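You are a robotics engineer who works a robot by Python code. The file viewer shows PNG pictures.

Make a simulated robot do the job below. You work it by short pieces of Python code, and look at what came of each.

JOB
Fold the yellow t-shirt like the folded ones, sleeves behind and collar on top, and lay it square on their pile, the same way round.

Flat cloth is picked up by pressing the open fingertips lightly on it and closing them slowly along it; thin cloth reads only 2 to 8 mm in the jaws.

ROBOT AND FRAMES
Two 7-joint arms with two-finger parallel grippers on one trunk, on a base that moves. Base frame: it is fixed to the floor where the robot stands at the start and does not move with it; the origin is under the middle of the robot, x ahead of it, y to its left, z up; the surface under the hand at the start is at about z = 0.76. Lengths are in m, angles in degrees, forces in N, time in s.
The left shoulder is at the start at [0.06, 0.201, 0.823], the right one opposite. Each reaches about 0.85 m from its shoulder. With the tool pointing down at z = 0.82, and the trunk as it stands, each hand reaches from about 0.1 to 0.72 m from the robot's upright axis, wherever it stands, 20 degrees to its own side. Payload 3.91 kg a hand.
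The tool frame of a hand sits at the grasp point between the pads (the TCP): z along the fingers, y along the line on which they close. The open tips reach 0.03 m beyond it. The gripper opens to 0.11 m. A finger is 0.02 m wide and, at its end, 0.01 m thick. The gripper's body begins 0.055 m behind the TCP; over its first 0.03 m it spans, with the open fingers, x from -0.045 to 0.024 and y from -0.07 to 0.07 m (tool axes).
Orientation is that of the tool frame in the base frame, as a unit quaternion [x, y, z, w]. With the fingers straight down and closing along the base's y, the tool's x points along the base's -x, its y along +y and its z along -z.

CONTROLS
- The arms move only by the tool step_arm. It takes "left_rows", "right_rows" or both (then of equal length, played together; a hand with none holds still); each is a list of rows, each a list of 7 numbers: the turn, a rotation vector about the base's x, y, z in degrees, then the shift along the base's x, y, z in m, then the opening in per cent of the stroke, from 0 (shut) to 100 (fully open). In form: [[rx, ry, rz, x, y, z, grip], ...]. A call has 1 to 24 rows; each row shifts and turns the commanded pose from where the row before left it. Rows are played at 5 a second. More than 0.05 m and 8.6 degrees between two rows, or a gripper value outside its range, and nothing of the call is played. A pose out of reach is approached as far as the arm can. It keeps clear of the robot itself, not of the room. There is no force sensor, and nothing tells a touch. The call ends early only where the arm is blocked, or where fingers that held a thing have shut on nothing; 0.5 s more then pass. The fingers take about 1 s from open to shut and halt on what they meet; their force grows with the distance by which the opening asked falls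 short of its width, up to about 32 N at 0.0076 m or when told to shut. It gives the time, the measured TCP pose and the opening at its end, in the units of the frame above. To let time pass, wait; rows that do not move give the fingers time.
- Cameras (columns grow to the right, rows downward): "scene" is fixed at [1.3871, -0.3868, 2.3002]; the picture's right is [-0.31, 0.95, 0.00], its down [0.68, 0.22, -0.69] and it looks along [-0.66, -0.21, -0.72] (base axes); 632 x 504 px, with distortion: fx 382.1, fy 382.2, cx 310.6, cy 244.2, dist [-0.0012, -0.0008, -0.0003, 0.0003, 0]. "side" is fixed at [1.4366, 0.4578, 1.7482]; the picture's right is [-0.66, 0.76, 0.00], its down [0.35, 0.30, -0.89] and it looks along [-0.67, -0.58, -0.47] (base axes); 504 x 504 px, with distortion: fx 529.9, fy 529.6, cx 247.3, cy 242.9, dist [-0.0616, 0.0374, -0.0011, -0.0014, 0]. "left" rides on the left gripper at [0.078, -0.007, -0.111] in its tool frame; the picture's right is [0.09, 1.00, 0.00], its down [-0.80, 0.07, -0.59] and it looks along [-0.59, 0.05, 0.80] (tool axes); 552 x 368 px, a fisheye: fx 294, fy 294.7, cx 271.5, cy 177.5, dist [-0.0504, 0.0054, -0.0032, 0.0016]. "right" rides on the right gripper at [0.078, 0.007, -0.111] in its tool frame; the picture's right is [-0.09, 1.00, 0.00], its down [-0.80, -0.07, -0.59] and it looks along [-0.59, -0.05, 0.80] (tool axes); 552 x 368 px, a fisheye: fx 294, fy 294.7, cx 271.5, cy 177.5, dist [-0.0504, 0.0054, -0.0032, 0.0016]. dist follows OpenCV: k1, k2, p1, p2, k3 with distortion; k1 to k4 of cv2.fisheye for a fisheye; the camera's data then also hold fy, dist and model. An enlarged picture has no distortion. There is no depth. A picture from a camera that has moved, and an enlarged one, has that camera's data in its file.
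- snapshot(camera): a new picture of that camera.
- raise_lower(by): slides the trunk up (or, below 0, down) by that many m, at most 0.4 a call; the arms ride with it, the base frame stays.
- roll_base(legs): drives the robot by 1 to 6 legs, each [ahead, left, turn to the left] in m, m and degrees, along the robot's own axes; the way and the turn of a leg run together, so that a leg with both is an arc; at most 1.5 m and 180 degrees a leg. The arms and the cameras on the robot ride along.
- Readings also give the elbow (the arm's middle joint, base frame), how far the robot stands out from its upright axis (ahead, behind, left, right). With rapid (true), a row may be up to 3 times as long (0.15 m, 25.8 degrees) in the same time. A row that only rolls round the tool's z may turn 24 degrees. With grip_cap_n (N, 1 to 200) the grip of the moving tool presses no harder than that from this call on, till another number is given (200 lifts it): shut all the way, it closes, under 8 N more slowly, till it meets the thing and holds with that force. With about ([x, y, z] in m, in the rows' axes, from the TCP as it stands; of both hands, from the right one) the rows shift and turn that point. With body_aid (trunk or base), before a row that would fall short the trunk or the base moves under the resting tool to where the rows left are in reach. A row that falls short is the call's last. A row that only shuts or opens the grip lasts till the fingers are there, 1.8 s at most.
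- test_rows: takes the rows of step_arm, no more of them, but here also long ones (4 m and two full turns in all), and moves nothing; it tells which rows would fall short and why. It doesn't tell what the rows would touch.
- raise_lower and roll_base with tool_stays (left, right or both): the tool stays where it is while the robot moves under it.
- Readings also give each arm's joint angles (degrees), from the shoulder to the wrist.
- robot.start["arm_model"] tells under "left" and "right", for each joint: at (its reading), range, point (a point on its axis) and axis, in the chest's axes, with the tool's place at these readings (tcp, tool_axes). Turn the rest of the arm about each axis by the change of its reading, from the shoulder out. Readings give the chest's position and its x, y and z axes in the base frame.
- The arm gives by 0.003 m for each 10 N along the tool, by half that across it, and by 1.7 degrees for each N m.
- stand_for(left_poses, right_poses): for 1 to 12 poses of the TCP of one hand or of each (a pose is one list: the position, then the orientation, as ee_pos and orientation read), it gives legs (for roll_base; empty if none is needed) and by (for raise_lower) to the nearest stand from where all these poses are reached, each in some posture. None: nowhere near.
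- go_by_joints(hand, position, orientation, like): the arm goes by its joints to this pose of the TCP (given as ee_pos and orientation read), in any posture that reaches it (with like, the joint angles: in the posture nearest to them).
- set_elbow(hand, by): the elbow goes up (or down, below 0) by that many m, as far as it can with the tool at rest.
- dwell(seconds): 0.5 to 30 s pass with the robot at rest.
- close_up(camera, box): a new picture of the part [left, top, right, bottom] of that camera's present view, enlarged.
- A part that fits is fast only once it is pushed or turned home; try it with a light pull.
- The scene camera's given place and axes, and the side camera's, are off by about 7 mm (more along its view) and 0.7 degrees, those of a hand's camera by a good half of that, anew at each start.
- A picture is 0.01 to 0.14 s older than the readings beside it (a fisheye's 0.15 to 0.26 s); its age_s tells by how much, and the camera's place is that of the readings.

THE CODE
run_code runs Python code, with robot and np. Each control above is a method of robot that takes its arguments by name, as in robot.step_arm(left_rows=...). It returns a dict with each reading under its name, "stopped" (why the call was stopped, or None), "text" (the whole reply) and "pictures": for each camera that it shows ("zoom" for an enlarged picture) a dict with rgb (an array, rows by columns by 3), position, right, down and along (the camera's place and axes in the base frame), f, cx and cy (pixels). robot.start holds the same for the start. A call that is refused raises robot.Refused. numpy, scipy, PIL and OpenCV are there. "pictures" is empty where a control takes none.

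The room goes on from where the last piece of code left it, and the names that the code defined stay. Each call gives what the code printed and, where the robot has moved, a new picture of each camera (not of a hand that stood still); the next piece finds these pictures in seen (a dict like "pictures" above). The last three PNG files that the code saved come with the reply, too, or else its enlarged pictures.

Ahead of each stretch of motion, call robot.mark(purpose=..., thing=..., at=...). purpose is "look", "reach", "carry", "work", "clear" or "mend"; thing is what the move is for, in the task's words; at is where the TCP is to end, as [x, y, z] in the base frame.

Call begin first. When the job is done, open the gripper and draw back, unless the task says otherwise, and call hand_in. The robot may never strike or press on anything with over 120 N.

Request:
begin()

```text
The code runs in /workdir/runs/start0.
time: 0.0
left_ee_pos: [0.4732, 0.084, 1.0096]
left_orientation: [0.0, 1.0, 0.001, -0.001]
left_width: 0.1099
left_joint angles: [-30.5, 29.9, 0.4, 53.6, -18.1, 106.3, 27.3]
left_elbow: [0.205, 0.221, 1.128]
right_ee_pos: [0.3987, -0.1979, 1.0127]
right_orientation: [0.0, 1.0, 0.0, -0.001]
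right_width: 0.1099
right_joint angles: [-15.5, 9.4, 8.5, 74.0, -20.3, 104.3, 20.1]
right_elbow: [0.113, -0.302, 1.142]
trunk travel left (down, up): [-0.267, 0.323]
robot x, y, heading: [0.0012, -0.0019, -0.2]
stands out: [0.52, 0.29, 0.3, 0.38]
chest position: [0.0014, -0.0003, 0.8232]
chest axes: [[1.0, 0.0, -0.0017], [0.0, 1.0, 0.0003], [0.0017, -0.0003, 1.0]]
at 0 s; pictures: scene, right, left, side
```

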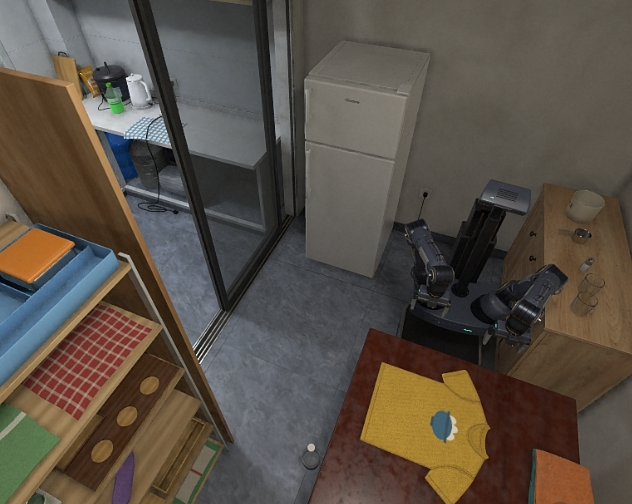

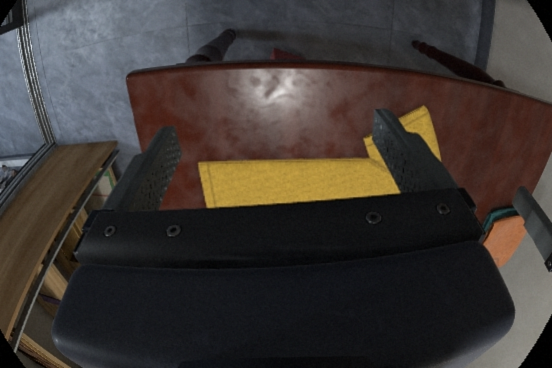

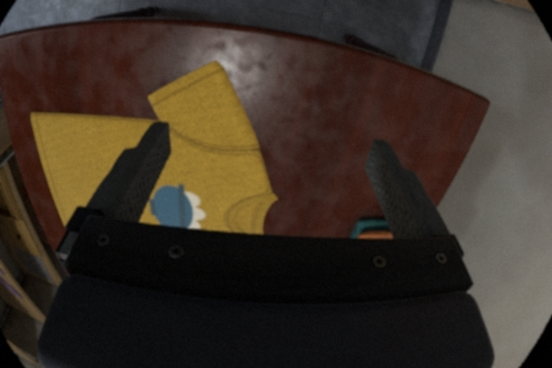

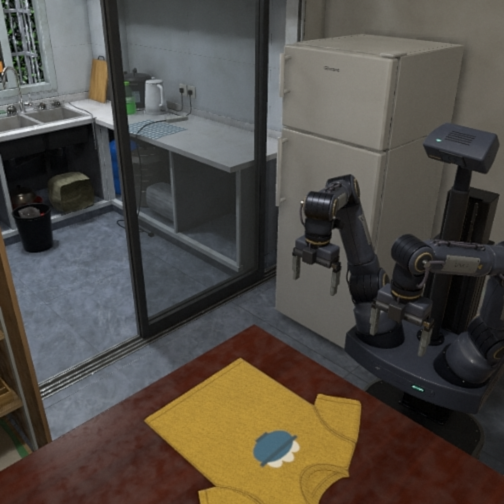

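```python
print(robot.start.keys())
for k,v in robot.start['pictures'].items():
    print(k,{a:(b if a!='rgb' else b.shape) for a,b in v.items()})
print(robot.start['arm_model'])
from PIL import Image
z1=robot.close_up(camera='scene',box=[340,320,620,504])
z2=robot.close_up(camera='scene',box=[500,420,620,504])
z3=robot.close_up(camera='side',box=[130,320,400,504])
for z in (z1,z2,z3):
    print({a:(b if a!='rgb' else b.shape) for a,b in z['pictures']['zoom'].items()})
```

```text
dict_keys(['stopped', 'text', 'time', 'left_ee_pos', 'left_orientation', 'left_width', 'left_joint angles', 'left_elbow', 'right_ee_pos', 'right_orientation', 'right_width', 'right_joint angles', 'right_elbow', 'trunk travel left (down, up)', 'robot x, y, heading', 'stands out', 'chest position', 'chest axes', 'pictures', 'arm_model'])
scene {'position': array([ 1.3871, -0.3868,  2.3002]), 'right': array([-0.3083,  0.9513,  0.    ]), 'down': array([ 0.6848,  0.222 , -0.6941]), 'along': array([-0.6603, -0.214 , -0.7198]), 'f': 382.1, 'cx': 310.6, 'cy': 244.2, 'fy': 382.2, 'dist': array([-0.0012, -0.0008, -0.0003,  0.0003,  0.    ]), 'model': 'radial', 'age_s': 0.122, 'rgb': (504, 632, 3)}
right {'position': array([ 0.3209, -0.191 ,  1.1248]), 'right': array([ 8.570e-02,  9.963e-01, -2.000e-04]), 'down': array([ 0.8016, -0.0688,  0.5938]), 'along': array([ 0.5917, -0.0511, -0.8046]), 'f': 294.0, 'cx': 271.5, 'cy': 177.5, 'fy': 294.7, 'dist': array([-0.0504,  0.0054, -0.0032,  0.0016]), 'model': 'fisheye', 'age_s': 0.258, 'rgb': (368, 552, 3)}
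left {'position': array([0.3949, 0.077 , 1.1214]), 'right': array([-8.99e-02,  9.96e-01,  7.00e-04]), 'down': array([0.8009, 0.0719, 0.5945]), 'along': array([ 0.5921,  0.0539, -0.8041]), 'f': 294.0, 'cx': 271.5, 'cy': 177.5, 'fy': 294.7, 'dist': array([-0.0504,  0.0054, -0.0032,  0.0016]), 'model': 'fisheye', 'age_s': 0.169, 'rgb': (368, 552, 3)}
side {'position': array([1.4366, 0.4578, 1.7482]), 'right': array([-0.6551,  0.7556,  0.    ]), 'down': array([ 0.3515,  0.3047, -0.8852]), 'along': array([-0.6688, -0.5799, -0.4652]), 'f': 529.9, 'cx': 247.3, 'cy': 242.9, 'fy': 529.6, 'dist': array([-0.0616,  0.0374, -0.0011, -0.0014,  0.    ]), 'model': 'radial', 'age_s': 0.133, 'rgb': (504, 504, 3)}
{'left': {'at': [-30.54, 29.91, 0.37, 53.61, -18.1, 106.28, 27.3], 'range': [[-129.0, 129.0], [-84.0, 118.0], [-147.0, 147.0], [2.0, 152.0], [-164.0, 164.0], [-115.0, 115.0], [-172.0, 172.0]], 'point': [[0.0589, 0.1464, -0.1509], [0.0586, 0.2017, 0.0003], [0.102, 0.2077, 0.0917], [0.2033, 0.2218, 0.3051], [0.2884, 0.1779, 0.3333], [0.4693, 0.0847, 0.3932], [0.4695, 0.0847, 0.3232]], 'axis': [[-0.0016, 0.3432, 0.9393], [0.5086, 0.809, -0.2948], [-0.428, -0.0596, -0.9018], [0.5134, 0.8052, -0.2968], [-0.8527, 0.4396, -0.2823], [0.4579, 0.889, 0.0012], [-0.0023, -0.0002, 1.0]], 'slides': [False, False, False, False, False, False, False], 'tcp': [0.4698, 0.0847, 0.1882], 'tool_axes': [[-1.0, -0.0007, -0.0023], [-0.0007, 1.0, 0.0002], [0.0023, 0.0002, -1.0]]}, 'right': {'at': [-15.48, 9.42, 8.47, 73.97, -20.32, 104.3, 20.14], 'range': [[-129.0, 129.0], [-84.0, 118.0], [-147.0, 147.0], [2.0, 152.0], [-164.0, 164.0], [-115.0, 115.0], [-172.0, 172.0]], 'point': [[0.0589, -0.146, -0.1508], [0.0586, -0.2011, 0.0004], [0.0745, -0.2312, 0.0959], [0.1114, -0.3015, 0.3188], [0.2022, -0.2681, 0.3436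], [0.3951, -0.1971, 0.3962], [0.3952, -0.1971, 0.3262]], 'axis': [[0.0016, 0.3426, -0.9395], [-0.2675, 0.9054, 0.3297], [0.1562, -0.2969, 0.9421], [-0.4046, 0.8508, 0.3352], [0.9092, 0.3346, 0.2479], [-0.3451, 0.9386, -0.0012], [0.0013, -0.0008, -1.0]], 'slides': [False, False, False, False, False, False, False], 'tcp': [0.3953, -0.1972, 0.1912], 'tool_axes': [[-1.0, -0.0008, -0.0013], [-0.0008, 1.0, -0.0008], [0.0013, -0.0008, -1.0]]}}
{'position': array([ 1.3871, -0.3868,  2.3002]), 'right': array([-0.3083,  0.9513,  0.    ]), 'down': array([ 0.6848,  0.222 , -0.6941]), 'along': array([-0.6603, -0.214 , -0.7198]), 'f': 860.5, 'cx': -66.3, 'cy': -87.7, 'age_s': 0.122, 'rgb': (504, 632, 3)}
{'position': array([ 1.3871, -0.3868,  2.3002]), 'right': array([-0.3083,  0.9513,  0.    ]), 'down': array([ 0.6848,  0.222 , -0.6941]), 'along': array([-0.6603, -0.214 , -0.7198]), 'f': 2003.6, 'cx': -993.7, 'cy': -874.0, 'age_s': 0.122, 'rgb': (504, 632, 3)}
{'position': array([1.4366, 0.4578, 1.7482]), 'right': array([-0.6551,  0.7556,  0.    ]), 'down': array([ 0.3515,  0.3047, -0.8852]), 'along': array([-0.6688, -0.5799, -0.4652]), 'f': 971.9, 'cx': 218.1, 'cy': 7.6, 'age_s': 0.133, 'rgb': (504, 504, 3)}
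at 0 s; pictures: 002_zoom.png, 003_zoom.png, 004_zoom.png
```

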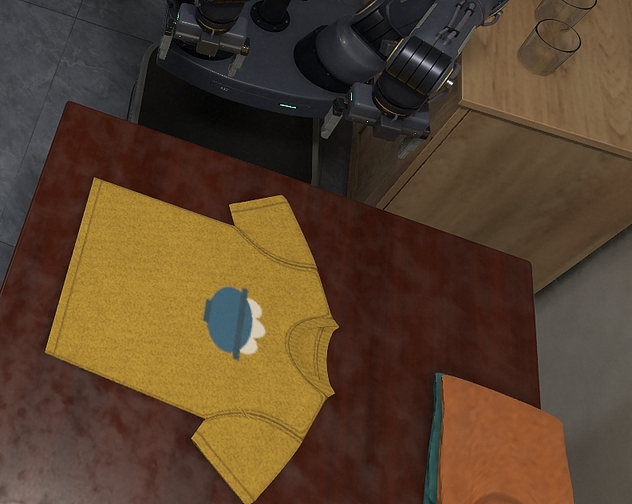

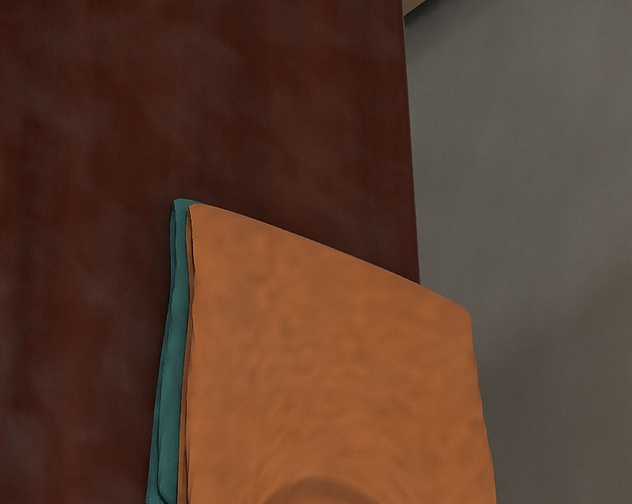

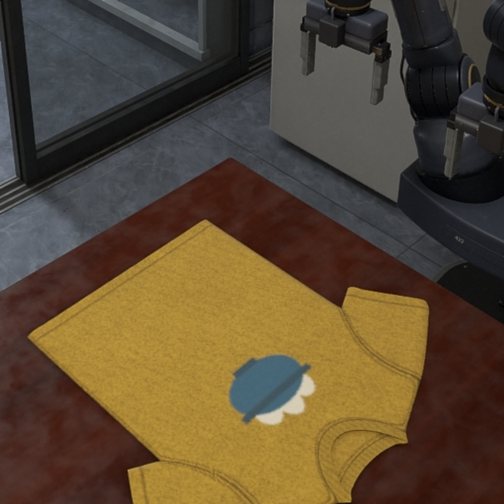

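```python
import cv2
from PIL import Image, ImageDraw
def proj(c,P):
    P=np.asarray(P,float); d=P-np.array(c['position'])
    x=d@np.array(c['right']); y=d@np.array(c['down']); z=d@np.array(c['along'])
    m=c.get('model'); fy=c.get('fy',c['f'])
    if m=='fisheye':
        r=np.hypot(x,y); th=np.arctan2(r,z); k=c['dist']
        td=th*(1+k[0]*th**2+k[1]*th**4+k[2]*th**6+k[3]*th**8)
        s=td/np.maximum(r,1e-9); a=x*s; b=y*s
    else:
        a=x/z; b=y/z
        if m=='radial':
            k=c['dist']; r2=a*a+b*b; g=1+k[0]*r2+k[1]*r2**2+k[4]*r2**3
            a,b=a*g+2*k[2]*a*b+k[3]*(r2+2*a*a), b*g+k[2]*(r2+2*b*b)+2*k[3]*a*b
    return np.stack([c['f']*a+c['cx'], fy*b+c['cy']],-1)
def ray(c,uv):
    uv=np.array(uv,float).reshape(-1,1,2); K=np.array([[c['f'],0,c['cx']],[0,c.get('fy',c['f']),c['cy']],[0,0,1]])
    m=c.get('model')
    if m=='fisheye': n=cv2.fisheye.undistortPoints(uv,K,np.array(c['dist'],float))
    elif m=='radial': n=cv2.undistortPoints(uv,K,np.array(c['dist'],float))
    else: n=cv2.undistortPoints(uv,K,np.zeros(5))
    n=n.reshape(-1,2)
    d=n[:,:1]*np.array(c['right'])+n[:,1:]*np.array(c['down'])+np.array(c['along'])
    return d/np.linalg.norm(d,axis=1,keepdims=True)
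def onz(c,uv,z):
    d=ray(c,uv); p=np.array(c['position']); t=(z-p[2])/d[:,2]
    return p+d*t[:,None]
def tri(lst):
    A=np.zeros((3,3)); b=np.zeros(3); rs=[]
    for c,uv in lst:
        d=ray(c,uv)[0]; M=np.eye(3)-np.outer(d,d); A+=M; b+=M@np.array(c['position']); rs.append((M,np.array(c['position'])))
    p=np.linalg.solve(A,b); return p,[np.linalg.norm(M@(p-o)) for M,o in rs]
def ortho(c,z=0.76,xr=(0.25,1.05),yr=(-0.5,0.6),s=900,grid=True,name=None):
    # picture: up = +x, left = +y (robot's view)
    H=int((xr[1]-xr[0])*s); W=int((yr[1]-yr[0])*s)
    X=xr[1]-np.arange(H)/s; Y=yr[1]-np.arange(W)/s
    XX,YY=np.meshgrid(X,Y,indexing='ij'); P=np.stack([XX,YY,np.full_like(XX,z)],-1)
    uv=proj(c,P).astype(np.float32)
    im=cv2.remap(np.ascontiguousarray(c['rgb']),uv[...,0],uv[...,1],cv2.INTER_CUBIC)
    I=Image.fromarray(im)
    if grid:
        d=ImageDraw.Draw(I,'RGBA')
        for x in np.arange(np.ceil(xr[0]*10)/10,xr[1],0.1):
            v=(xr[1]-x)*s; d.line([(0,v),(W,v)],fill=(255,255,255,70)); d.text((2,v),'%.1f'%x,fill=(255,255,255,255))
        for y in np.arange(np.ceil(yr[0]*10)/10,yr[1],0.1):
            u=(yr[1]-y)*s; d.line([(u,0),(u,H)],fill=(255,255,255,70)); d.text((u+2,2),'%.1f'%y,fill=(255,255,255,255))
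    if name: I.save(name)
    return I
S0=robot.start['pictures']
Z1=z1['pictures']['zoom'];Z2=z2['pictures']['zoom'];Z3=z3['pictures']['zoom']
ortho(Z1,name='a.png'); ortho(S0['left'],name='b.png'); ortho(S0['right'],name='c.png')
for a,b in [((95,178),(206,220)),((46,352),(28,336)),((338,327),(407,441)),((231,205),(349,288)),((285,196),(428,301)),((67,101),(231,157)),((192,438),(128,468))]:
    print(tri([(Z1,a),(Z3,b)]))
```

```text
(array([ 0.54993394, -0.33324193,  0.75151739]), [np.float64(0.002617083255940396), np.float64(0.0026170832559402543)])
(array([ 0.88578081, -0.35356634,  0.75557911]), [np.float64(0.0026595855903065618), np.float64(0.002659585590306563)])
(array([0.68995618, 0.11254008, 0.74776909]), [np.float64(0.0024170963327828174), np.float64(0.0024170963327828274)])
(array([ 0.52687709, -0.08069119,  0.75320382]), [np.float64(0.0035721386429587525), np.float64(0.0035721386429588523)])
(array([0.47470899, 0.01610113, 0.75107732]), [np.float64(0.002560438734063414), np.float64(0.0025604387340634233)])
(array([ 0.3899784 , -0.41925642,  0.74001441]), [np.float64(0.0009444762007059455), np.float64(0.0009444762007058382)])
(array([ 0.9389231 , -0.10827647,  0.75751578]), [np.float64(0.002914373432774358), np.float64(0.0029143734327743438)])
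at 0 s; pictures: a.png, b.png, c.png
```

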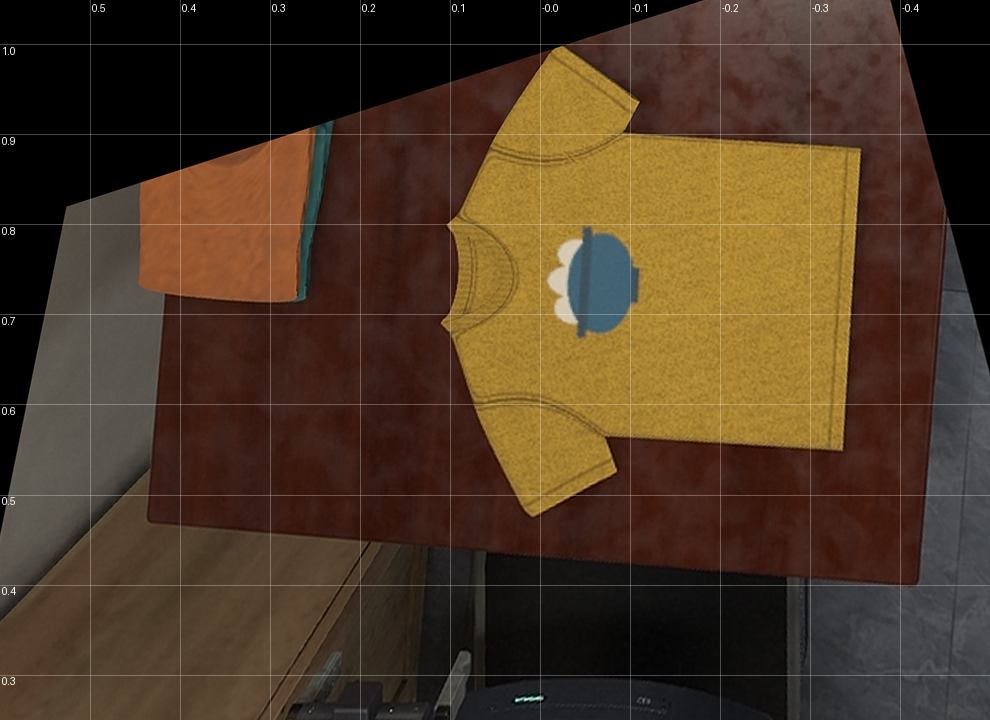

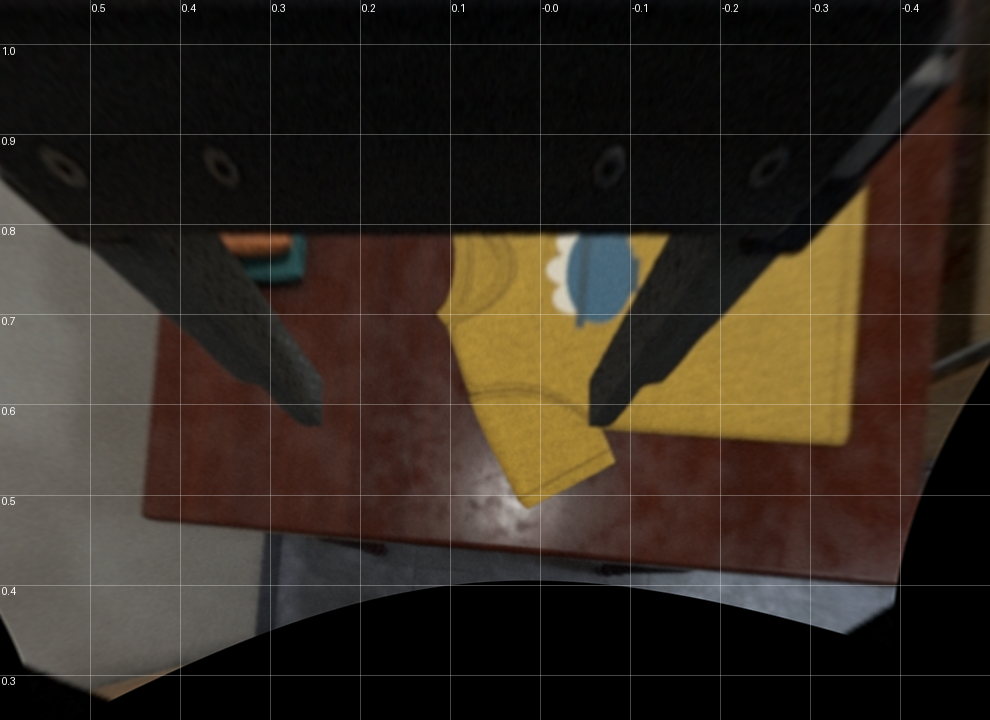

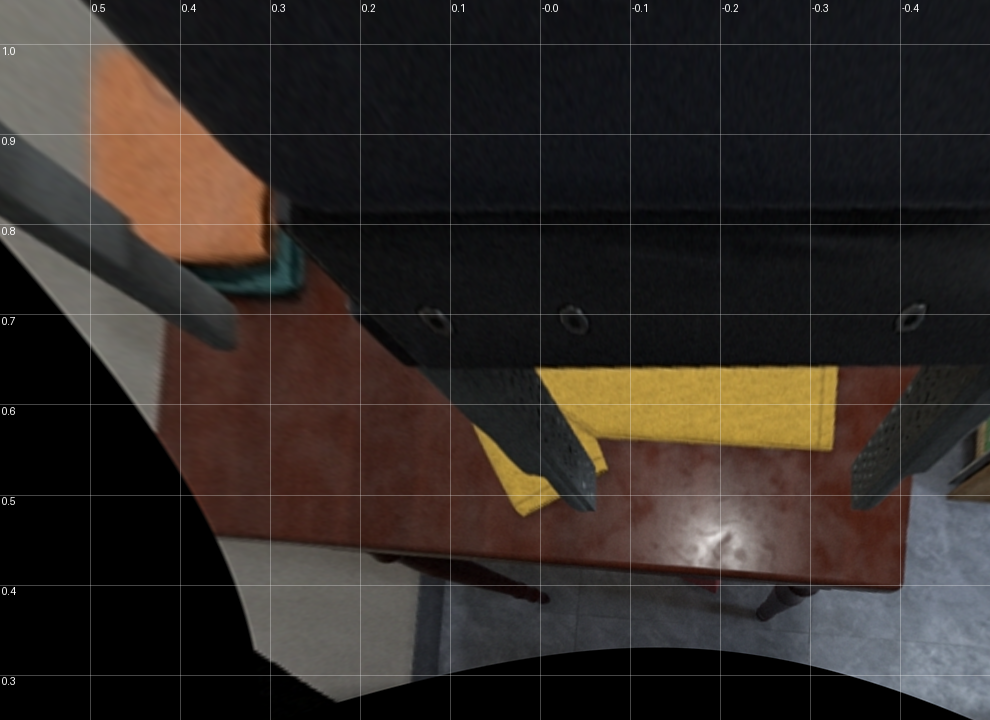

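```python
a=robot.close_up(camera='side',box=[280,440,364,504])
b=robot.close_up(camera='right',box=[460,185,552,277])
c=robot.close_up(camera='left',box=[335,195,427,256])
```

```text
at 0 s; pictures: 005_zoom.png, 006_zoom.png, 007_zoom.png
```

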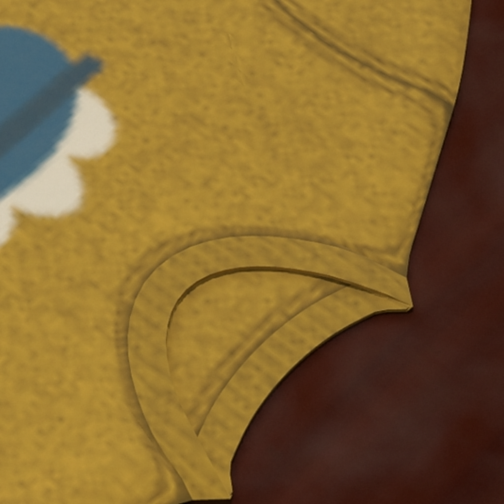

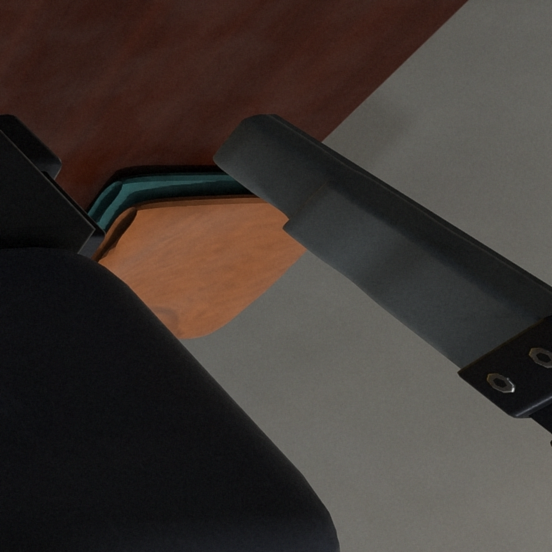

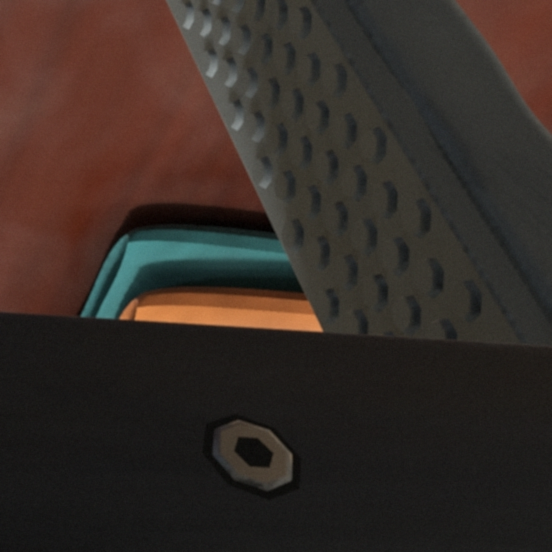

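```python
Zr=b['pictures']['zoom'];Zl=c['pictures']['zoom']
print('orange near right',tri([(Z2,(191,204)),(Zr,(132,208)),(Zl,(138,296))]))
print('teal near right',tri([(Z2,(176,200)),(Zr,(120,183)),(Zl,(128,236))]))
# table height from scene + hand cams
print('hem corner',tri([(Z1,(95,178)),(S0['right'],(198.5,162)),(S0['left'],(31,113))]))
print('sleeve tip',tri([(Z1,(285,196)),(S0['right'],(425,105.5)),(S0['left'],(217,61))]))
print('sleeve tip hands only',tri([(S0['right'],(425,105.5)),(S0['left'],(217,61))]))
print('hem hands only',tri([(S0['right'],(198.5,162)),(S0['left'],(31,113))]))
for z in (0.78,0.79,0.80):
    print(z,onz(Z2,[(191,204),(470,312),(186,503),(495,503),(325,478)],z).round(3).tolist(), onz(Zr,[(132,208),(200,338),(303,254)],z).round(3).tolist())
ortho(Z2,z=0.79,xr=(0.65,1.05),yr=(0.15,0.55),s=1500,name='a.png')
ortho(Zr,z=0.79,xr=(0.65,1.05),yr=(0.15,0.55),s=1500,name='b.png')
```

```text
orange near right (array([0.73337249, 0.25929447, 0.79409485]), [np.float64(0.0013599662335567), np.float64(0.004666593815474798), np.float64(0.00479688181187928)])
teal near right (array([0.72461378, 0.25888247, 0.77419984]), [np.float64(0.0022081393247894592), np.float64(0.005380545415377163), np.float64(0.0051237127982360995)])
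hem corner (array([ 0.55342511, -0.32857214,  0.76157177]), [np.float64(0.0041650830947470765), np.float64(0.006790237605035706), np.float64(0.004228668196705617)])
sleeve tip (array([0.48015046, 0.01709154, 0.76490445]), [np.float64(0.003155472534388304), np.float64(0.005032220899203922), np.float64(0.004919487160147062)])
sleeve tip hands only (array([0.48043575, 0.01885684, 0.76500694]), [np.float64(0.00468661910603841), np.float64(0.004686619106038396)])
hem hands only (array([ 0.54900362, -0.32025451,  0.77017147]), [np.float64(0.004188605524783712), np.float64(0.004188605524784001)])
0.78 [[0.728, 0.264, 0.78], [0.742, 0.437, 0.78], [0.916, 0.247, 0.78], [0.855, 0.433, 0.78], [0.874, 0.332, 0.78]] [[0.744, 0.275, 0.78], [0.963, 0.45, 0.78], [0.822, 0.465, 0.78]]
0.79 [[0.732, 0.26, 0.79], [0.746, 0.431, 0.79], [0.919, 0.242, 0.79], [0.859, 0.428, 0.79], [0.877, 0.327, 0.79]] [[0.731, 0.262, 0.79], [0.944, 0.432, 0.79], [0.808, 0.446, 0.79]]
0.8 [[0.736, 0.255, 0.8], [0.75, 0.426, 0.8], [0.922, 0.238, 0.8], [0.862, 0.422, 0.8], [0.881, 0.323, 0.8]] [[0.719, 0.248, 0.8], [0.926, 0.413, 0.8], [0.793, 0.427, 0.8]]
at 0 s; pictures: a.png, b.png
```

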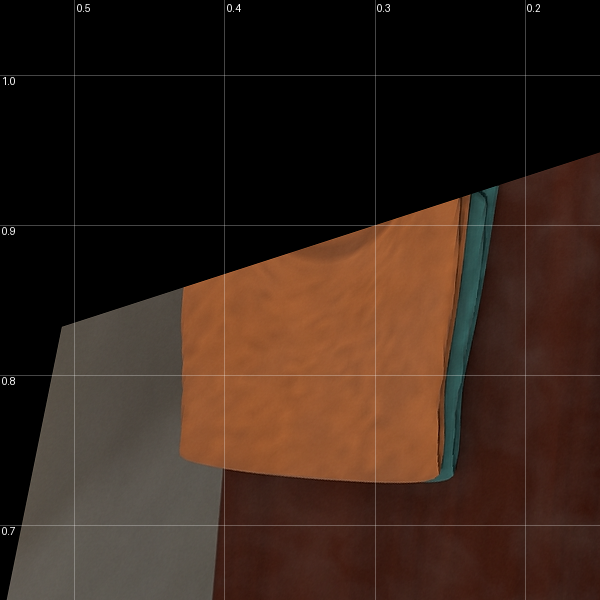

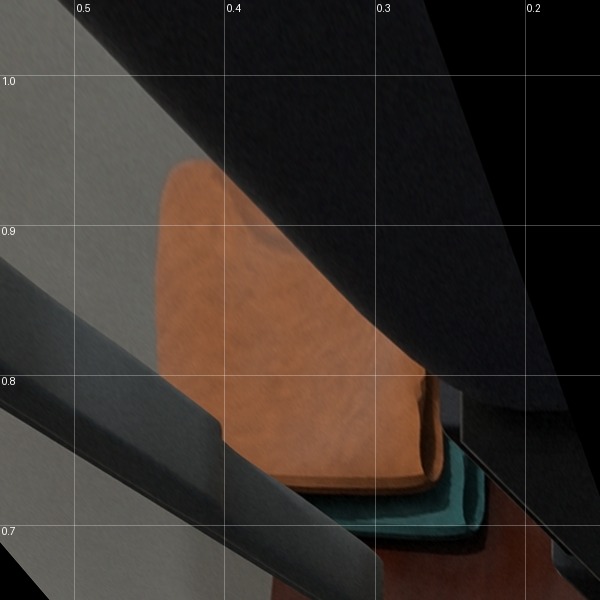

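```python
a=robot.close_up(camera='scene',box=[370,160,632,420])
b=robot.close_up(camera='side',box=[284,160,504,460])
Za=a['pictures']['zoom'];Zb=b['pictures']['zoom']
o=ortho(S0['left'],z=0.0,xr=(-0.4,0.8),yr=(-0.9,0.9),s=500);o2=ortho(S0['right'],z=0.0,xr=(-0.4,0.8),yr=(-0.9,0.9),s=500)
I=Image.new('RGB',(900,1200));I.paste(o,(0,0));I.paste(o2,(0,600));I=I.point(lambda v:min(255,int(255*(v/255)**0.7)));I.save('c.png')
Image.fromarray(Za['rgb']).point(lambda v:min(255,int(255*(v/255)**0.6))).save('a.png')
Image.fromarray(Zb['rgb']).point(lambda v:min(255,int(255*(v/255)**0.6))).save('b.png')
```

```text
at 0 s; pictures: c.png, a.png, b.png
```

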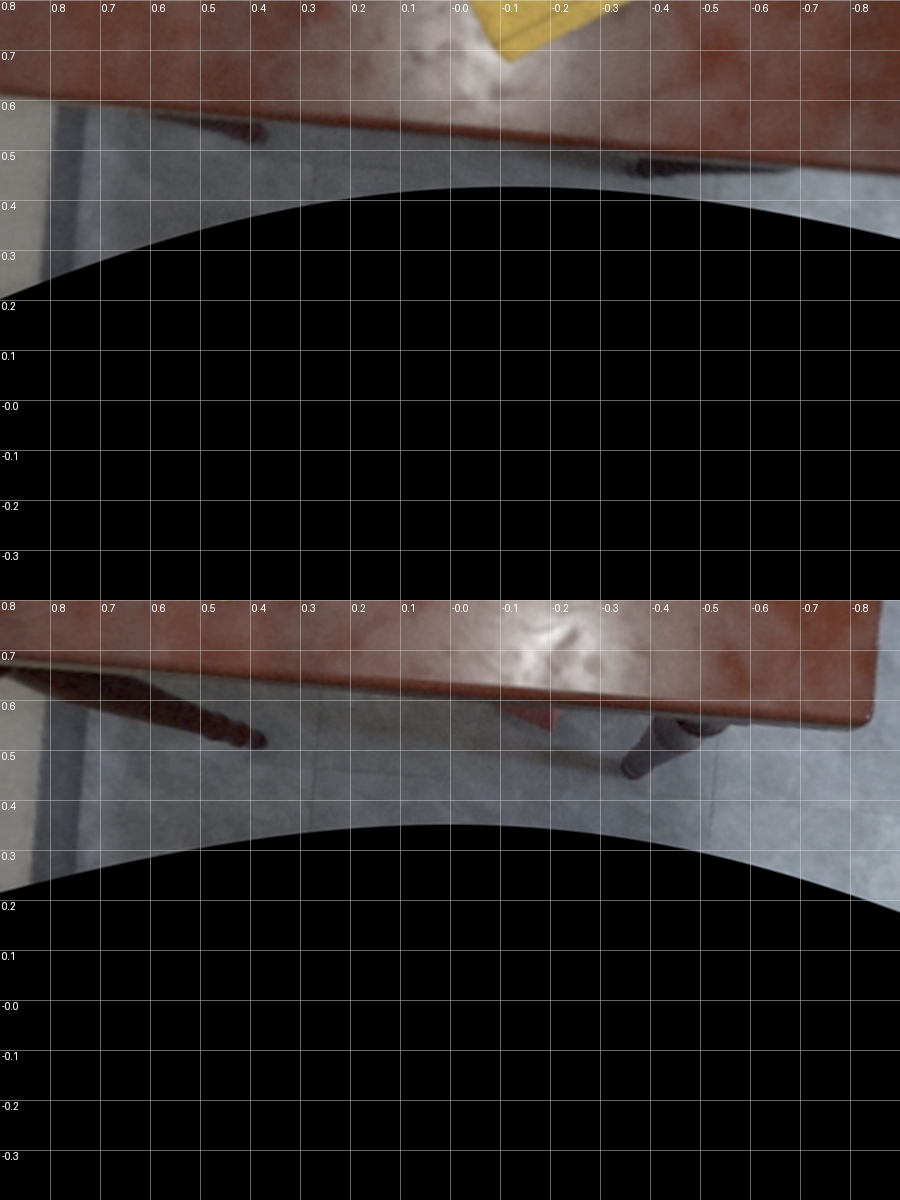

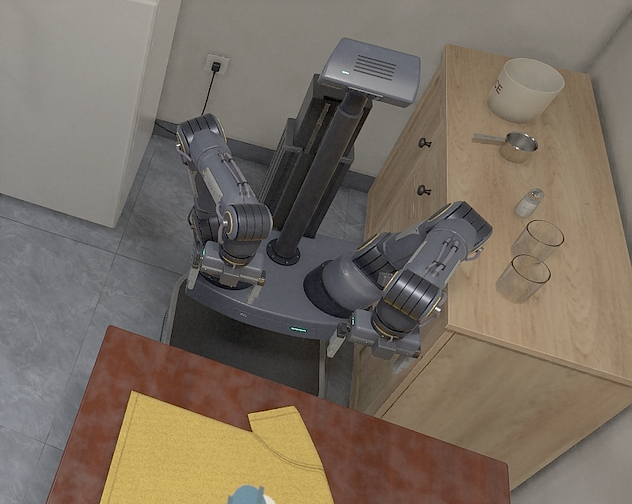

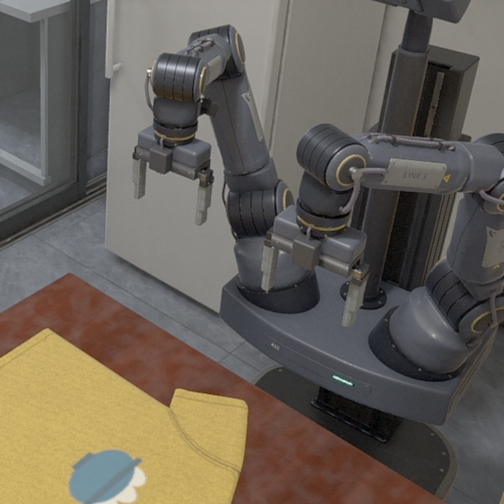

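```python
print('LED',tri([(Za,(298,329)),(Zb,(343,381))]))
print('chest top front right',tri([(Za,(186,290)),(Zb,(221,288))]))
for z in (0.15,0.2,0.25,0.3):
    print(z,'base',onz(Za,[(165,335),(180,282),(322,390),(322,345)],z).round(3).tolist(), onz(Zb,[(256,383),(275,367),(450,465),(440,432)],z).round(3).tolist())
for z in (0.7,0.8,0.9,1.0):
    print(z,'dresser',onz(Za,[(447,328),(447,44),(632,381),(590,75)],z).round(3).tolist())
print('floor',onz(Za,[(366,200),(352,385),(117,228)],0).round(3).tolist())
def quat(R):
    from scipy.spatial.transform import Rotation as Ro
    return Ro.from_matrix(R).as_quat().tolist()
from scipy.spatial.transform import Rotation as Ro
R0=Ro.from_quat([0,1,0,0])
def ori(yaw,tilt=0,axis=(0,1,0)):
    return Ro.from_rotvec(np.radians(tilt)*np.array(axis,float))*Ro.from_euler('z',yaw,degrees=True)*R0
for yl,yr in [(-93.5,86.5),(86.5,-93.5),(-3.5,-3.5)]:
    L=[[0.83,0.05,0.79]+ori(yl).as_quat().tolist(),[0.66,0.06,0.97]+ori(yl).as_quat().tolist()]
    Rr=[[0.806,-0.33,0.79]+ori(yr).as_quat().tolist(),[0.63,-0.32,0.97]+ori(yr).as_quat().tolist()]
    r=robot.stand_for(left_poses=L,right_poses=Rr);print(r['text'])
```

```text
LED (array([0.154281  , 0.0538965 , 0.58964264]), [np.float64(0.004055407804098102), np.float64(0.004055407804098109)])
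chest top front right (array([ 0.13852273, -0.23981277,  0.63666632]), [np.float64(0.012286006442573078), np.float64(0.012286006442572982)])
0.15 base [[-0.01, -0.246, 0.15], [-0.236, -0.229, 0.15], [0.034, 0.249, 0.15], [-0.13, 0.247, 0.15]] [[-0.172, -0.266, 0.15], [-0.257, -0.258, 0.15], [-0.23, 0.204, 0.15], [-0.315, 0.151, 0.15]]
0.2 base [[0.023, -0.249, 0.2], [-0.198, -0.233, 0.2], [0.066, 0.234, 0.2], [-0.095, 0.232, 0.2]] [[-0.121, -0.244, 0.2], [-0.204, -0.236, 0.2], [-0.178, 0.212, 0.2], [-0.26, 0.16, 0.2]]
0.25 base [[0.055, -0.253, 0.25], [-0.161, -0.236, 0.25], [0.097, 0.22, 0.25], [-0.06, 0.217, 0.25]] [[-0.071, -0.221, 0.25], [-0.151, -0.213, 0.25], [-0.125, 0.22, 0.25], [-0.205, 0.17, 0.25]]
0.3 base [[0.088, -0.256, 0.3], [-0.123, -0.24, 0.3], [0.129, 0.205, 0.3], [-0.025, 0.203, 0.3]] [[-0.021, -0.198, 0.3], [-0.098, -0.191, 0.3], [-0.073, 0.228, 0.3], [-0.151, 0.179, 0.3]]
0.7 dresser [[0.113, 0.378, 0.7], [-1.136, 0.489, 0.7], [0.133, 0.776, 0.7], [-1.098, 0.933, 0.7]]
0.8 dresser [[0.193, 0.33, 0.8], [-0.978, 0.434, 0.8], [0.211, 0.703, 0.8], [-0.943, 0.851, 0.8]]
0.9 dresser [[0.272, 0.282, 0.9], [-0.82, 0.379, 0.9], [0.29, 0.631, 0.9], [-0.788, 0.768, 0.9]]
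1.0 dresser [[0.352, 0.235, 1.0], [-0.663, 0.325, 1.0], [0.368, 0.558, 1.0], [-0.632, 0.686, 1.0]]
floor [[-0.994, 0.453, 0.0], [-0.11, 0.389, 0.0], [-0.532, -0.493, 0.0]]
legs: [[0.225, 0.0, 0.0]]
by: 0.2
legs: [[0.225, 0.0, 0.0]]
by: 0.2
legs: [[0.225, 0.0, 0.0]]
by: 0.2
at 0 s; pictures: scene, side
```

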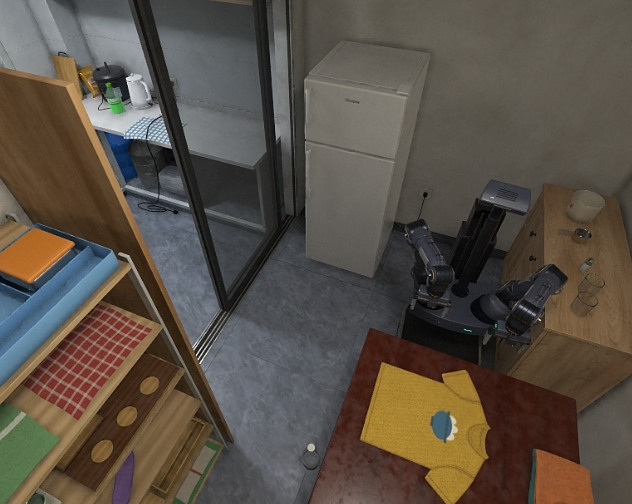

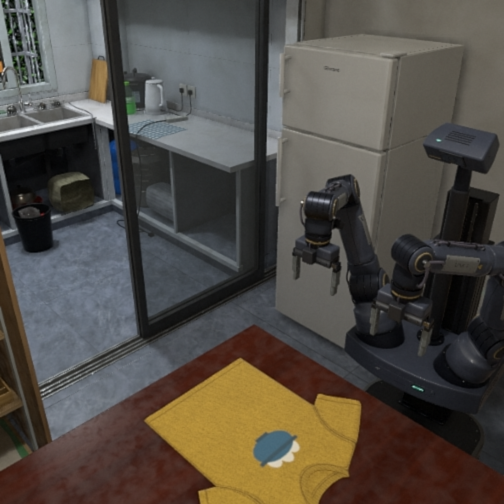

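```python
a=robot.close_up(camera='right',box=[250,20,342,81])
b=robot.close_up(camera='right',box=[170,0,490,120])
c=robot.close_up(camera='scene',box=[385,270,505,375])
Za=a['pictures']['zoom'];Zb=b['pictures']['zoom'];Zc=c['pictures']['zoom']
for n,Z in zip('abc',(Za,Zb,Zc)):
    Image.fromarray(Z['rgb']).point(lambda v:min(255,int(255*(v/255)**0.6))).save(n+'.png')
```

```text
at 0 s; pictures: a.png, b.png, c.png
```

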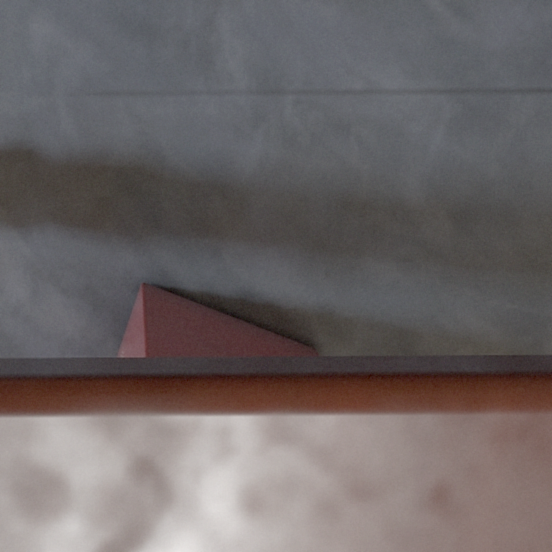

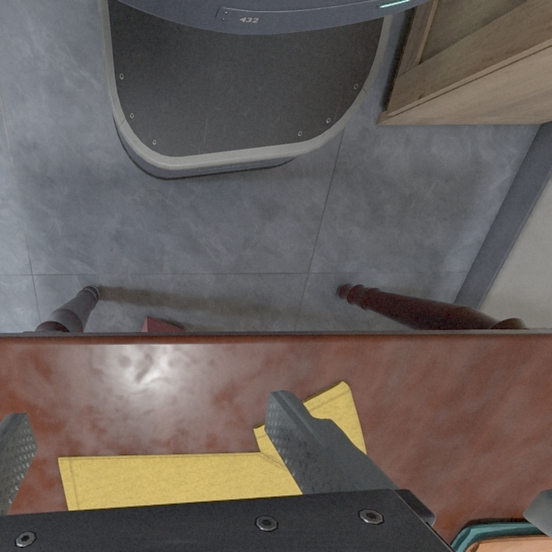

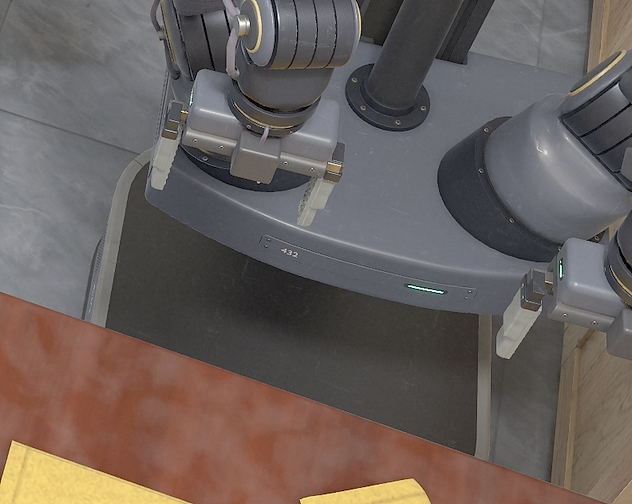

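```python
print('box corner',onz(Za,[(143,284),(318,352),(119,357)],0).round(3).tolist())
for z in (0.0,0.1,0.2,0.25,0.3):
    print(z,onz(Zb,[(165,168),(230,161),(298,155),(345,125),(380,60),(118,110),(108,40),(160,179),(285,165)],z).round(3).tolist())
print('dresser foot',onz(Zb,[(377,125),(548,122),(415,15)],0).round(3).tolist(),'legs',onz(Zb,[(93,291),(344,291)],0).round(3).tolist())
AM=robot.start['arm_model']
def fk(hand,q,chest=(0,0,0.823),head=0,full=False):
    m=AM[hand]; Rc=np.eye(3); t=np.zeros(3); pts=[]
    for i in range(7):
        ax=np.array(m['axis'][i]);ax/=np.linalg.norm(ax); p=np.array(m['point'][i])
        pts.append(Rc@p+t)
        Ri=Ro.from_rotvec(ax*np.radians(q[i]-m['at'][i])).as_matrix()
        t=t+Rc@(p-Ri@p); Rc=Rc@Ri
    P=Rc@np.array(m['tcp'])+t; Rt=Rc@np.array(m['tool_axes']).T
    H=Ro.from_euler('z',head,degrees=True).as_matrix(); c=np.array(chest)
    if full: return H@P+c,H@Rt,np.array(pts)@H.T+c
    return H@P+c,H@Rt
from scipy.optimize import least_squares
def ik(hand,P,R,q0,chest,head=0,w=0.0005):
    m=AM[hand]; lo,hi=np.array(m['range']).T; Rm=R.as_matrix()
    def f(q):
        p,r=fk(hand,q,chest,head)
        return np.r_[(p-P)*10,Ro.from_matrix(r@Rm.T).as_rotvec()*2,(q-q0)*w*0.1]
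    s=least_squares(f,np.clip(q0,lo+2.1,hi-2.1),bounds=(lo+2,hi-2))
    p,r=fk(hand,s.x,chest,head)
    return s.x,np.linalg.norm(p-P),np.degrees(Ro.from_matrix(r@Rm.T).magnitude())
qL=np.array(AM['left']['at']);qR=np.array(AM['right']['at'])
ch=(0.21,0,1.02)
for yaw in (-93.5,86.5):
  for hand,q0,Ps in (('left',qL,[(0.83,0.05,0.79),(0.66,0.06,0.97),(0.6,0.06,0.79)]),('right',qR,[(0.806,-0.33,0.79),(0.63,-0.32,0.97),(0.57,-0.32,0.79)])):
    q=q0
    for P in Ps:
        q,e,ea=ik(hand,np.array(P),ori(yaw),q,ch);print(yaw,hand,P,q.round(0),round(e,4),round(ea,1))
```

```text
box corner [[0.54, -0.199, 0.0], [0.593, -0.082, 0.0], [0.585, -0.219, 0.0]]
0.0 [[0.206, -0.127, 0.0], [0.207, 0.033, 0.0], [0.21, 0.198, 0.0], [0.167, 0.299, 0.0], [0.072, 0.348, 0.0], [0.097, -0.231, 0.0], [-0.007, -0.239, 0.0], [0.226, -0.141, 0.0], [0.226, 0.169, 0.0]]
0.1 [[0.216, -0.133, 0.1], [0.217, 0.013, 0.1], [0.22, 0.164, 0.1], [0.181, 0.255, 0.1], [0.094, 0.3, 0.1], [0.117, -0.227, 0.1], [0.022, -0.235, 0.1], [0.234, -0.145, 0.1], [0.234, 0.137, 0.1]]
0.2 [[0.226, -0.139, 0.2], [0.227, -0.007, 0.2], [0.23, 0.129, 0.2], [0.195, 0.212, 0.2], [0.116, 0.252, 0.2], [0.137, -0.224, 0.2], [0.052, -0.23, 0.2], [0.242, -0.15, 0.2], [0.243, 0.105, 0.2]]
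0.25 [[0.232, -0.142, 0.25], [0.232, -0.017, 0.25], [0.235, 0.112, 0.25], [0.201, 0.19, 0.25], [0.127, 0.228, 0.25], [0.147, -0.222, 0.25], [0.066, -0.228, 0.25], [0.247, -0.152, 0.25], [0.247, 0.089, 0.25]]
0.3 [[0.237, -0.144, 0.3], [0.237, -0.027, 0.3], [0.24, 0.094, 0.3], [0.208, 0.168, 0.3], [0.138, 0.204, 0.3], [0.157, -0.22, 0.3], [0.081, -0.226, 0.3], [0.251, -0.154, 0.3], [0.251, 0.073, 0.3]]
dresser foot [[0.174, 0.374, 0.0], [0.203, 0.773, 0.0], [0.015, 0.4, 0.0]] legs [[0.459, -0.353, 0.0], [0.522, 0.39, 0.0]]
-93.5 left (0.83, 0.05, 0.79) [ -7.  73.  14.  53. -37.  65. -62.] 0.0 0.0
-93.5 left (0.66, 0.06, 0.97) [-12.  34.  19.  94. -31.  67. -49.] 0.0 0.0
-93.5 left (0.6, 0.06, 0.79) [-15.  49.   7. 113. -46.  35. -32.] 0.0 0.0
-93.5 right (0.806, -0.33, 0.79) [  6.  59. -16.  63.  -7.  54.  84.] 0.0 0.0
-93.5 right (0.63, -0.32, 0.97) [ -4.  16. -16. 102. -18.  60.  91.] 0.0 0.0
-93.5 right (0.57, -0.32, 0.79) [  5.  33. -20. 120. -21.  23.  91.] 0.0 0.0
86.5 left (0.83, 0.05, 0.79) [-21.  73. -18.  53.  -2.  60. 103.] 0.0 0.0
86.5 left (0.66, 0.06, 0.97) [-40.  34. -20.  94.  -8.  61. 113.] 0.0 0.0
86.5 left (0.6, 0.06, 0.79) [-36.  51. -20. 113.  -7.  26. 116.] 0.0 0.0
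86.5 right (0.806, -0.33, 0.79) [ 23.  59.  18.  63. -41.  61. -79.] 0.0 0.0
86.5 right (0.63, -0.32, 0.97) [ 27.  16.  22. 102. -29.  64. -80.] 0.0 0.0
86.5 right (0.57, -0.32, 0.79) [ 28.  31.   8. 120. -49.  31. -65.] 0.0 0.0
at 0 s; pictures: none, as the robot has not moved
```

```python
def segd(a,b,c,d):
    t=np.linspace(0,1,12)[:,None]; A=a+(b-a)*t; B=c+(d-c)*t
    return np.linalg.norm(A[:,None]-B[None],axis=2).min()
def links(hand,q,ch,hd):
    P,R,p=fk(hand,q,ch,hd,True)
    return [(p[1],p[3]),(p[3],p[5]),(p[5],P-R[:,2]*0.07)]
def clear(ql,qr,ch,hd):
    return np.array([[segd(*a,*b) for b in links('right',qr,ch,hd)] for a in links('left',ql,ch,hd)])
def dirs(a):
    a=np.radians(a); return np.array([np.cos(a),np.sin(a),0]),np.array([-np.sin(a),np.cos(a),0])
for name,ctr,ang in (('asis',(0.72,-0.13),-3.5),('rot15',(0.68,-0.11),-18),('rot25',(0.66,-0.10),-28)):
  for ch,hd in (((0.18,0,1.05),0),((0.24,0,1.05),15),((0.2,-0.06,1.05),20)):
    U,V=dirs(ang); C=np.array([*ctr,0.79])
    for tl in (0,15):
        ql,e1,_=ik('left',C-0.075*U,ori(ang,-tl,V),qL,ch,hd)
        qr,e2,_=ik('right',C+0.075*U,ori(180+ang,tl,V),np.array([23,59,18,63,-41,61,-140.]),ch,hd)
        D=clear(ql,qr,ch,hd)
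        print(name,ch,hd,tl,ql.round(0),qr.round(0),round(e1,3),round(e2,3),D[1:,1:].round(2).tolist())
for ch,hd in (((0.18,0,1.05),0),((0.24,0,1.05),15),((0.27,0.03,1.05),20),((0.27,0.03,1.12),25)):
    U,V=dirs(-4)
    for C,tl in (((0.95,0.33,1.04),0),((0.95,0.33,1.04),25),((0.73,0.345,0.84),35)):
        C=np.array(C)
        ql,e1,_=ik('left',C+0.075*V,ori(-94,-tl,V),qL,ch,hd)
        qr,e2,_=ik('right',C-0.075*V,ori(86,-tl,V),np.array([23,59,18,63,-41,61,-80.]),ch,hd)
        print(ch,hd,C,tl,ql.round(0),qr.round(0),round(e1,3),round(e2,3),clear(ql,qr,ch,hd)[1:,1:].round(2).tolist())
```

```text
asis (0.18, 0, 1.05) 0 0 [-36.  74.  -2.  72. -20.  48.  48.] [   6.   71.   21.   60.  -47.   61. -147.] 0.0 0.0 [[0.1, 0.15], [0.1, 0.15]]
asis (0.18, 0, 1.05) 0 15 [-48.  72. -13.  84. -24.  29.  59.] [   3.   81.   22.   38.  -40.   84. -158.] 0.0 0.0 [[0.13, 0.25], [0.13, 0.19]]
asis (0.24, 0, 1.05) 15 0 [-50.  78.   3.  72. -21.  48.  49.] [  23.   51.   17.   92.  -49.   45. -136.] 0.0 0.0 [[0.13, 0.15], [0.13, 0.15]]
asis (0.24, 0, 1.05) 15 15 [-61.  75.  -8.  84. -25.  29.  60.] [  25.   58.   21.   78.  -39.   65. -147.] 0.0 0.0 [[0.2, 0.25], [0.2, 0.19]]
asis (0.2, -0.06, 1.05) 20 0 [-45.  79.   4.  68. -23.  50.  41.] [  21.   55.   17.   84.  -47.   49. -135.] 0.0 0.0 [[0.13, 0.15], [0.13, 0.15]]
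asis (0.2, -0.06, 1.05) 20 15 [-54.  75.  -6.  82. -29.  30.  52.] [  23.   62.   21.   69.  -37.   68. -145.] 0.0 0.0 [[0.2, 0.25], [0.2, 0.19]]
rot15 (0.18, 0, 1.05) 0 0 [-34.  67.   0.  87. -26.  40.  39.] [   5.   65.   18.   74.  -47.   54. -127.] 0.0 0.0 [[0.13, 0.15], [0.13, 0.15]]
rot15 (0.18, 0, 1.05) 0 15 [-48.  66. -15.  99. -25.  17.  45.] [   8.   72.   22.   58.  -37.   73. -139.] 0.0 0.0 [[0.2, 0.25], [0.2, 0.19]]
rot15 (0.24, 0, 1.05) 15 0 [-47.  72.   5.  87. -27.  41.  41.] [  19.   47.   11.  102.  -49.   38. -118.] 0.0 0.0 [[0.14, 0.15], [0.14, 0.15]]
rot15 (0.24, 0, 1.05) 15 15 [-61.  69. -10.  98. -26.  18.  47.] [  26.   52.   19.   90.  -36.   55. -132.] 0.0 0.0 [[0.24, 0.25], [0.24, 0.19]]
rot15 (0.2, -0.06, 1.05) 20 0 [-41.  72.   6.  83. -30.  44.  32.] [  18.   50.   11.   95.  -46.   42. -116.] 0.0 0.0 [[0.14, 0.15], [0.14, 0.15]]
rot15 (0.2, -0.06, 1.05) 20 15 [-51.  68.  -6.  96. -32.  19.  40.] [  24.   56.   19.   83.  -34.   58. -130.] 0.0 0.0 [[0.24, 0.25], [0.24, 0.19]]
rot25 (0.18, 0, 1.05) 0 0 [-32.  65.   2.  93. -31.  38.  32.] [   5.   61.   15.   81.  -46.   50. -115.] 0.0 0.0 [[0.14, 0.15], [0.14, 0.15]]
rot25 (0.18, 0, 1.05) 0 15 [-45.  63. -14. 105. -28.  12.  36.] [  10.   67.   21.   68.  -35.   66. -128.] 0.0 0.0 [[0.23, 0.25], [0.23, 0.19]]
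rot25 (0.24, 0, 1.05) 15 0 [-45.  69.   7.  93. -33.  38.  34.] [  15.   44.    6.  108.  -48.   33. -107.] 0.0 0.0 [[0.15, 0.15], [0.15, 0.15]]
rot25 (0.24, 0, 1.05) 15 15 [-59.  66. -10. 105. -28.  12.  37.] [  27.   49.   17.   97.  -34.   49. -124.] 0.0 0.0 [[0.25, 0.25], [0.25, 0.19]]
rot25 (0.2, -0.06, 1.05) 20 0 [-38.  70.   8.  89. -35.  41.  25.] [  14.   48.    7.  100.  -44.   37. -105.] 0.0 0.0 [[0.15, 0.15], [0.15, 0.15]]
rot25 (0.2, -0.06, 1.05) 20 15 [-47.  65.  -4. 101. -37.  15.  31.] [  25.   52.   17.   90.  -32.   52. -121.] 0.0 0.0 [[0.25, 0.25], [0.25, 0.19]]
(0.18, 0, 1.05) 0 [0.95 0.33 1.04] 0 [  10.   69.   18.    4.  -38.   86. -109.] [-35.  87. -13.   4.  -4.  71. -53.] 0.059 0.107 [[0.21, 0.2], [0.24, 0.21]]
(0.18, 0, 1.05) 0 [0.95 0.33 1.04] 25 [  13.   68.   14.    4.  -25.   74. -111.] [-38.  89. -10.   4. -22.  60. -49.] 0.019 0.076 [[0.19, 0.19], [0.24, 0.21]]
(0.18, 0, 1.05) 0 [0.73  0.345 0.84 ] 35 [ 52.  45.  31.  94. -64.  14. -78.] [-48.  90.   6.  42. -60.  55.  -6.] 0.0 0.0 [[0.15, 0.15], [0.15, 0.15]]
(0.24, 0, 1.05) 15 [0.95 0.33 1.04] 0 [  -4.   74.   18.    4.  -38.   87. -108.] [-25.  81.  -2.   4. -17.  87. -49.] 0.055 0.055 [[0.18, 0.18], [0.19, 0.17]]
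(0.24, 0, 1.05) 15 [0.95 0.33 1.04] 25 [  -2.   73.   13.    4.  -24.   75. -110.] [-29.  83.   1.   4. -37.  78. -46.] 0.015 0.023 [[0.16, 0.16], [0.17, 0.16]]
(0.24, 0, 1.05) 15 [0.73  0.345 0.84 ] 35 [ 34.  48.  26.  96. -69.  13. -72.] [-40.  75.   5.  72. -70.  53.  18.] 0.0 0.0 [[0.15, 0.15], [0.15, 0.15]]
(0.27, 0.03, 1.05) 20 [0.95 0.33 1.04] 0 [ -11.   76.   16.    4.  -36.   90. -106.] [-20.  78.   6.   4. -26.  97. -50.] 0.047 0.027 [[0.16, 0.16], [0.16, 0.16]]
(0.27, 0.03, 1.05) 20 [0.95 0.33 1.04] 25 [  -9.   75.    8.    4.  -20.   78. -108.] [-23.  71.  11.  22. -48.  80. -39.] 0.005 0.0 [[0.14, 0.14], [0.15, 0.15]]
(0.27, 0.03, 1.05) 20 [0.73  0.345 0.84 ] 35 [ 19.  46.  13. 102. -80.   6. -54.] [-31.  68.  13.  87. -83.  58.  32.] 0.0 0.0 [[0.15, 0.15], [0.15, 0.15]]
(0.27, 0.03, 1.12) 25 [0.95 0.33 1.04] 0 [ -14.   83.   17.    4.  -37.   84. -106.] [-13.  82.  14.   4. -33.  96. -49.] 0.048 0.01 [[0.16, 0.15], [0.16, 0.15]]
(0.27, 0.03, 1.12) 25 [0.95 0.33 1.04] 25 [ -12.   83.    9.    4.  -21.   72. -109.] [-15.  65.   9.  43. -49.  67. -28.] 0.007 0.0 [[0.14, 0.14], [0.15, 0.15]]
(0.27, 0.03, 1.12) 25 [0.73  0.345 0.84 ] 35 [  20.   60.   19.   95. -113.   11.  -29.] [-19.  76.  18.  88. -97.  61.  42.] 0.0 0.0 [[0.15, 0.15], [0.15, 0.15]]
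at 0 s; pictures: none, as the robot has not moved
```

```python
def snap(*names):
    out={}
    for n in names:
        r=robot.snapshot(camera=n); out[n]=r['pictures'][n]
    return out
robot.mark(purpose='reach',thing='yellow t-shirt',at=[0.65,0.058,0.79])
r=robot.raise_lower(by=0.22);print(r['text'])
S1=snap('left','right')
r=robot.roll_base(legs=[[0.2,0,0]]);print(r['text'])
ST=r
S2=snap('left','right')
```

```text
time: 3.2
left_ee_pos: [0.4736, 0.0837, 1.2287]
left_orientation: [-0.001, 1.0, 0.001, -0.001]
left_width: 0.1099
left_joint angles: [-30.5, 29.9, 0.4, 53.7, -18.1, 106.2, 27.4]
left_elbow: [0.205, 0.221, 1.348]
right_ee_pos: [0.3991, -0.1979, 1.2319]
right_orientation: [0.0, 1.0, 0.0, -0.002]
right_width: 0.1099
right_joint angles: [-15.7, 9.4, 8.2, 74.1, -20.2, 104.2, 20.1]
right_elbow: [0.113, -0.302, 1.362]
trunk travel left (down, up): [-0.487, 0.103]
robot x, y, heading: [0.0012, -0.0019, -0.2]
stands out: [0.52, 0.29, 0.3, 0.38]
chest position: [0.0018, -0.0004, 1.043]
chest axes: [[1.0, 0.0, -0.0018], [0.0, 1.0, 0.0004], [0.0018, -0.0004, 1.0]]
time: 5.1
left_ee_pos: [0.6741, 0.0828, 1.2289]
left_orientation: [0.001, 1.0, 0.001, -0.002]
left_width: 0.1099
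left_joint angles: [-30.5, 30.0, 0.4, 53.6, -18.1, 106.3, 27.3]
left_elbow: [0.406, 0.221, 1.348]
right_ee_pos: [0.5991, -0.1986, 1.2322]
right_orientation: [0.001, 1.0, 0.0, -0.002]
right_width: 0.1099
right_joint angles: [-15.7, 9.4, 8.2, 74.0, -20.2, 104.3, 20.1]
right_elbow: [0.313, -0.302, 1.362]
trunk travel left (down, up): [-0.487, 0.103]
robot x, y, heading: [0.2015, -0.0024, -0.1]
stands out: [0.52, 0.29, 0.3, 0.38]
chest position: [0.2021, -0.0005, 1.043]
chest axes: [[1.0, -0.0017, -0.0021], [0.0017, 1.0, 0.0003], [0.0021, -0.0003, 1.0]]
at 5 s; pictures: scene, right, left, side
```

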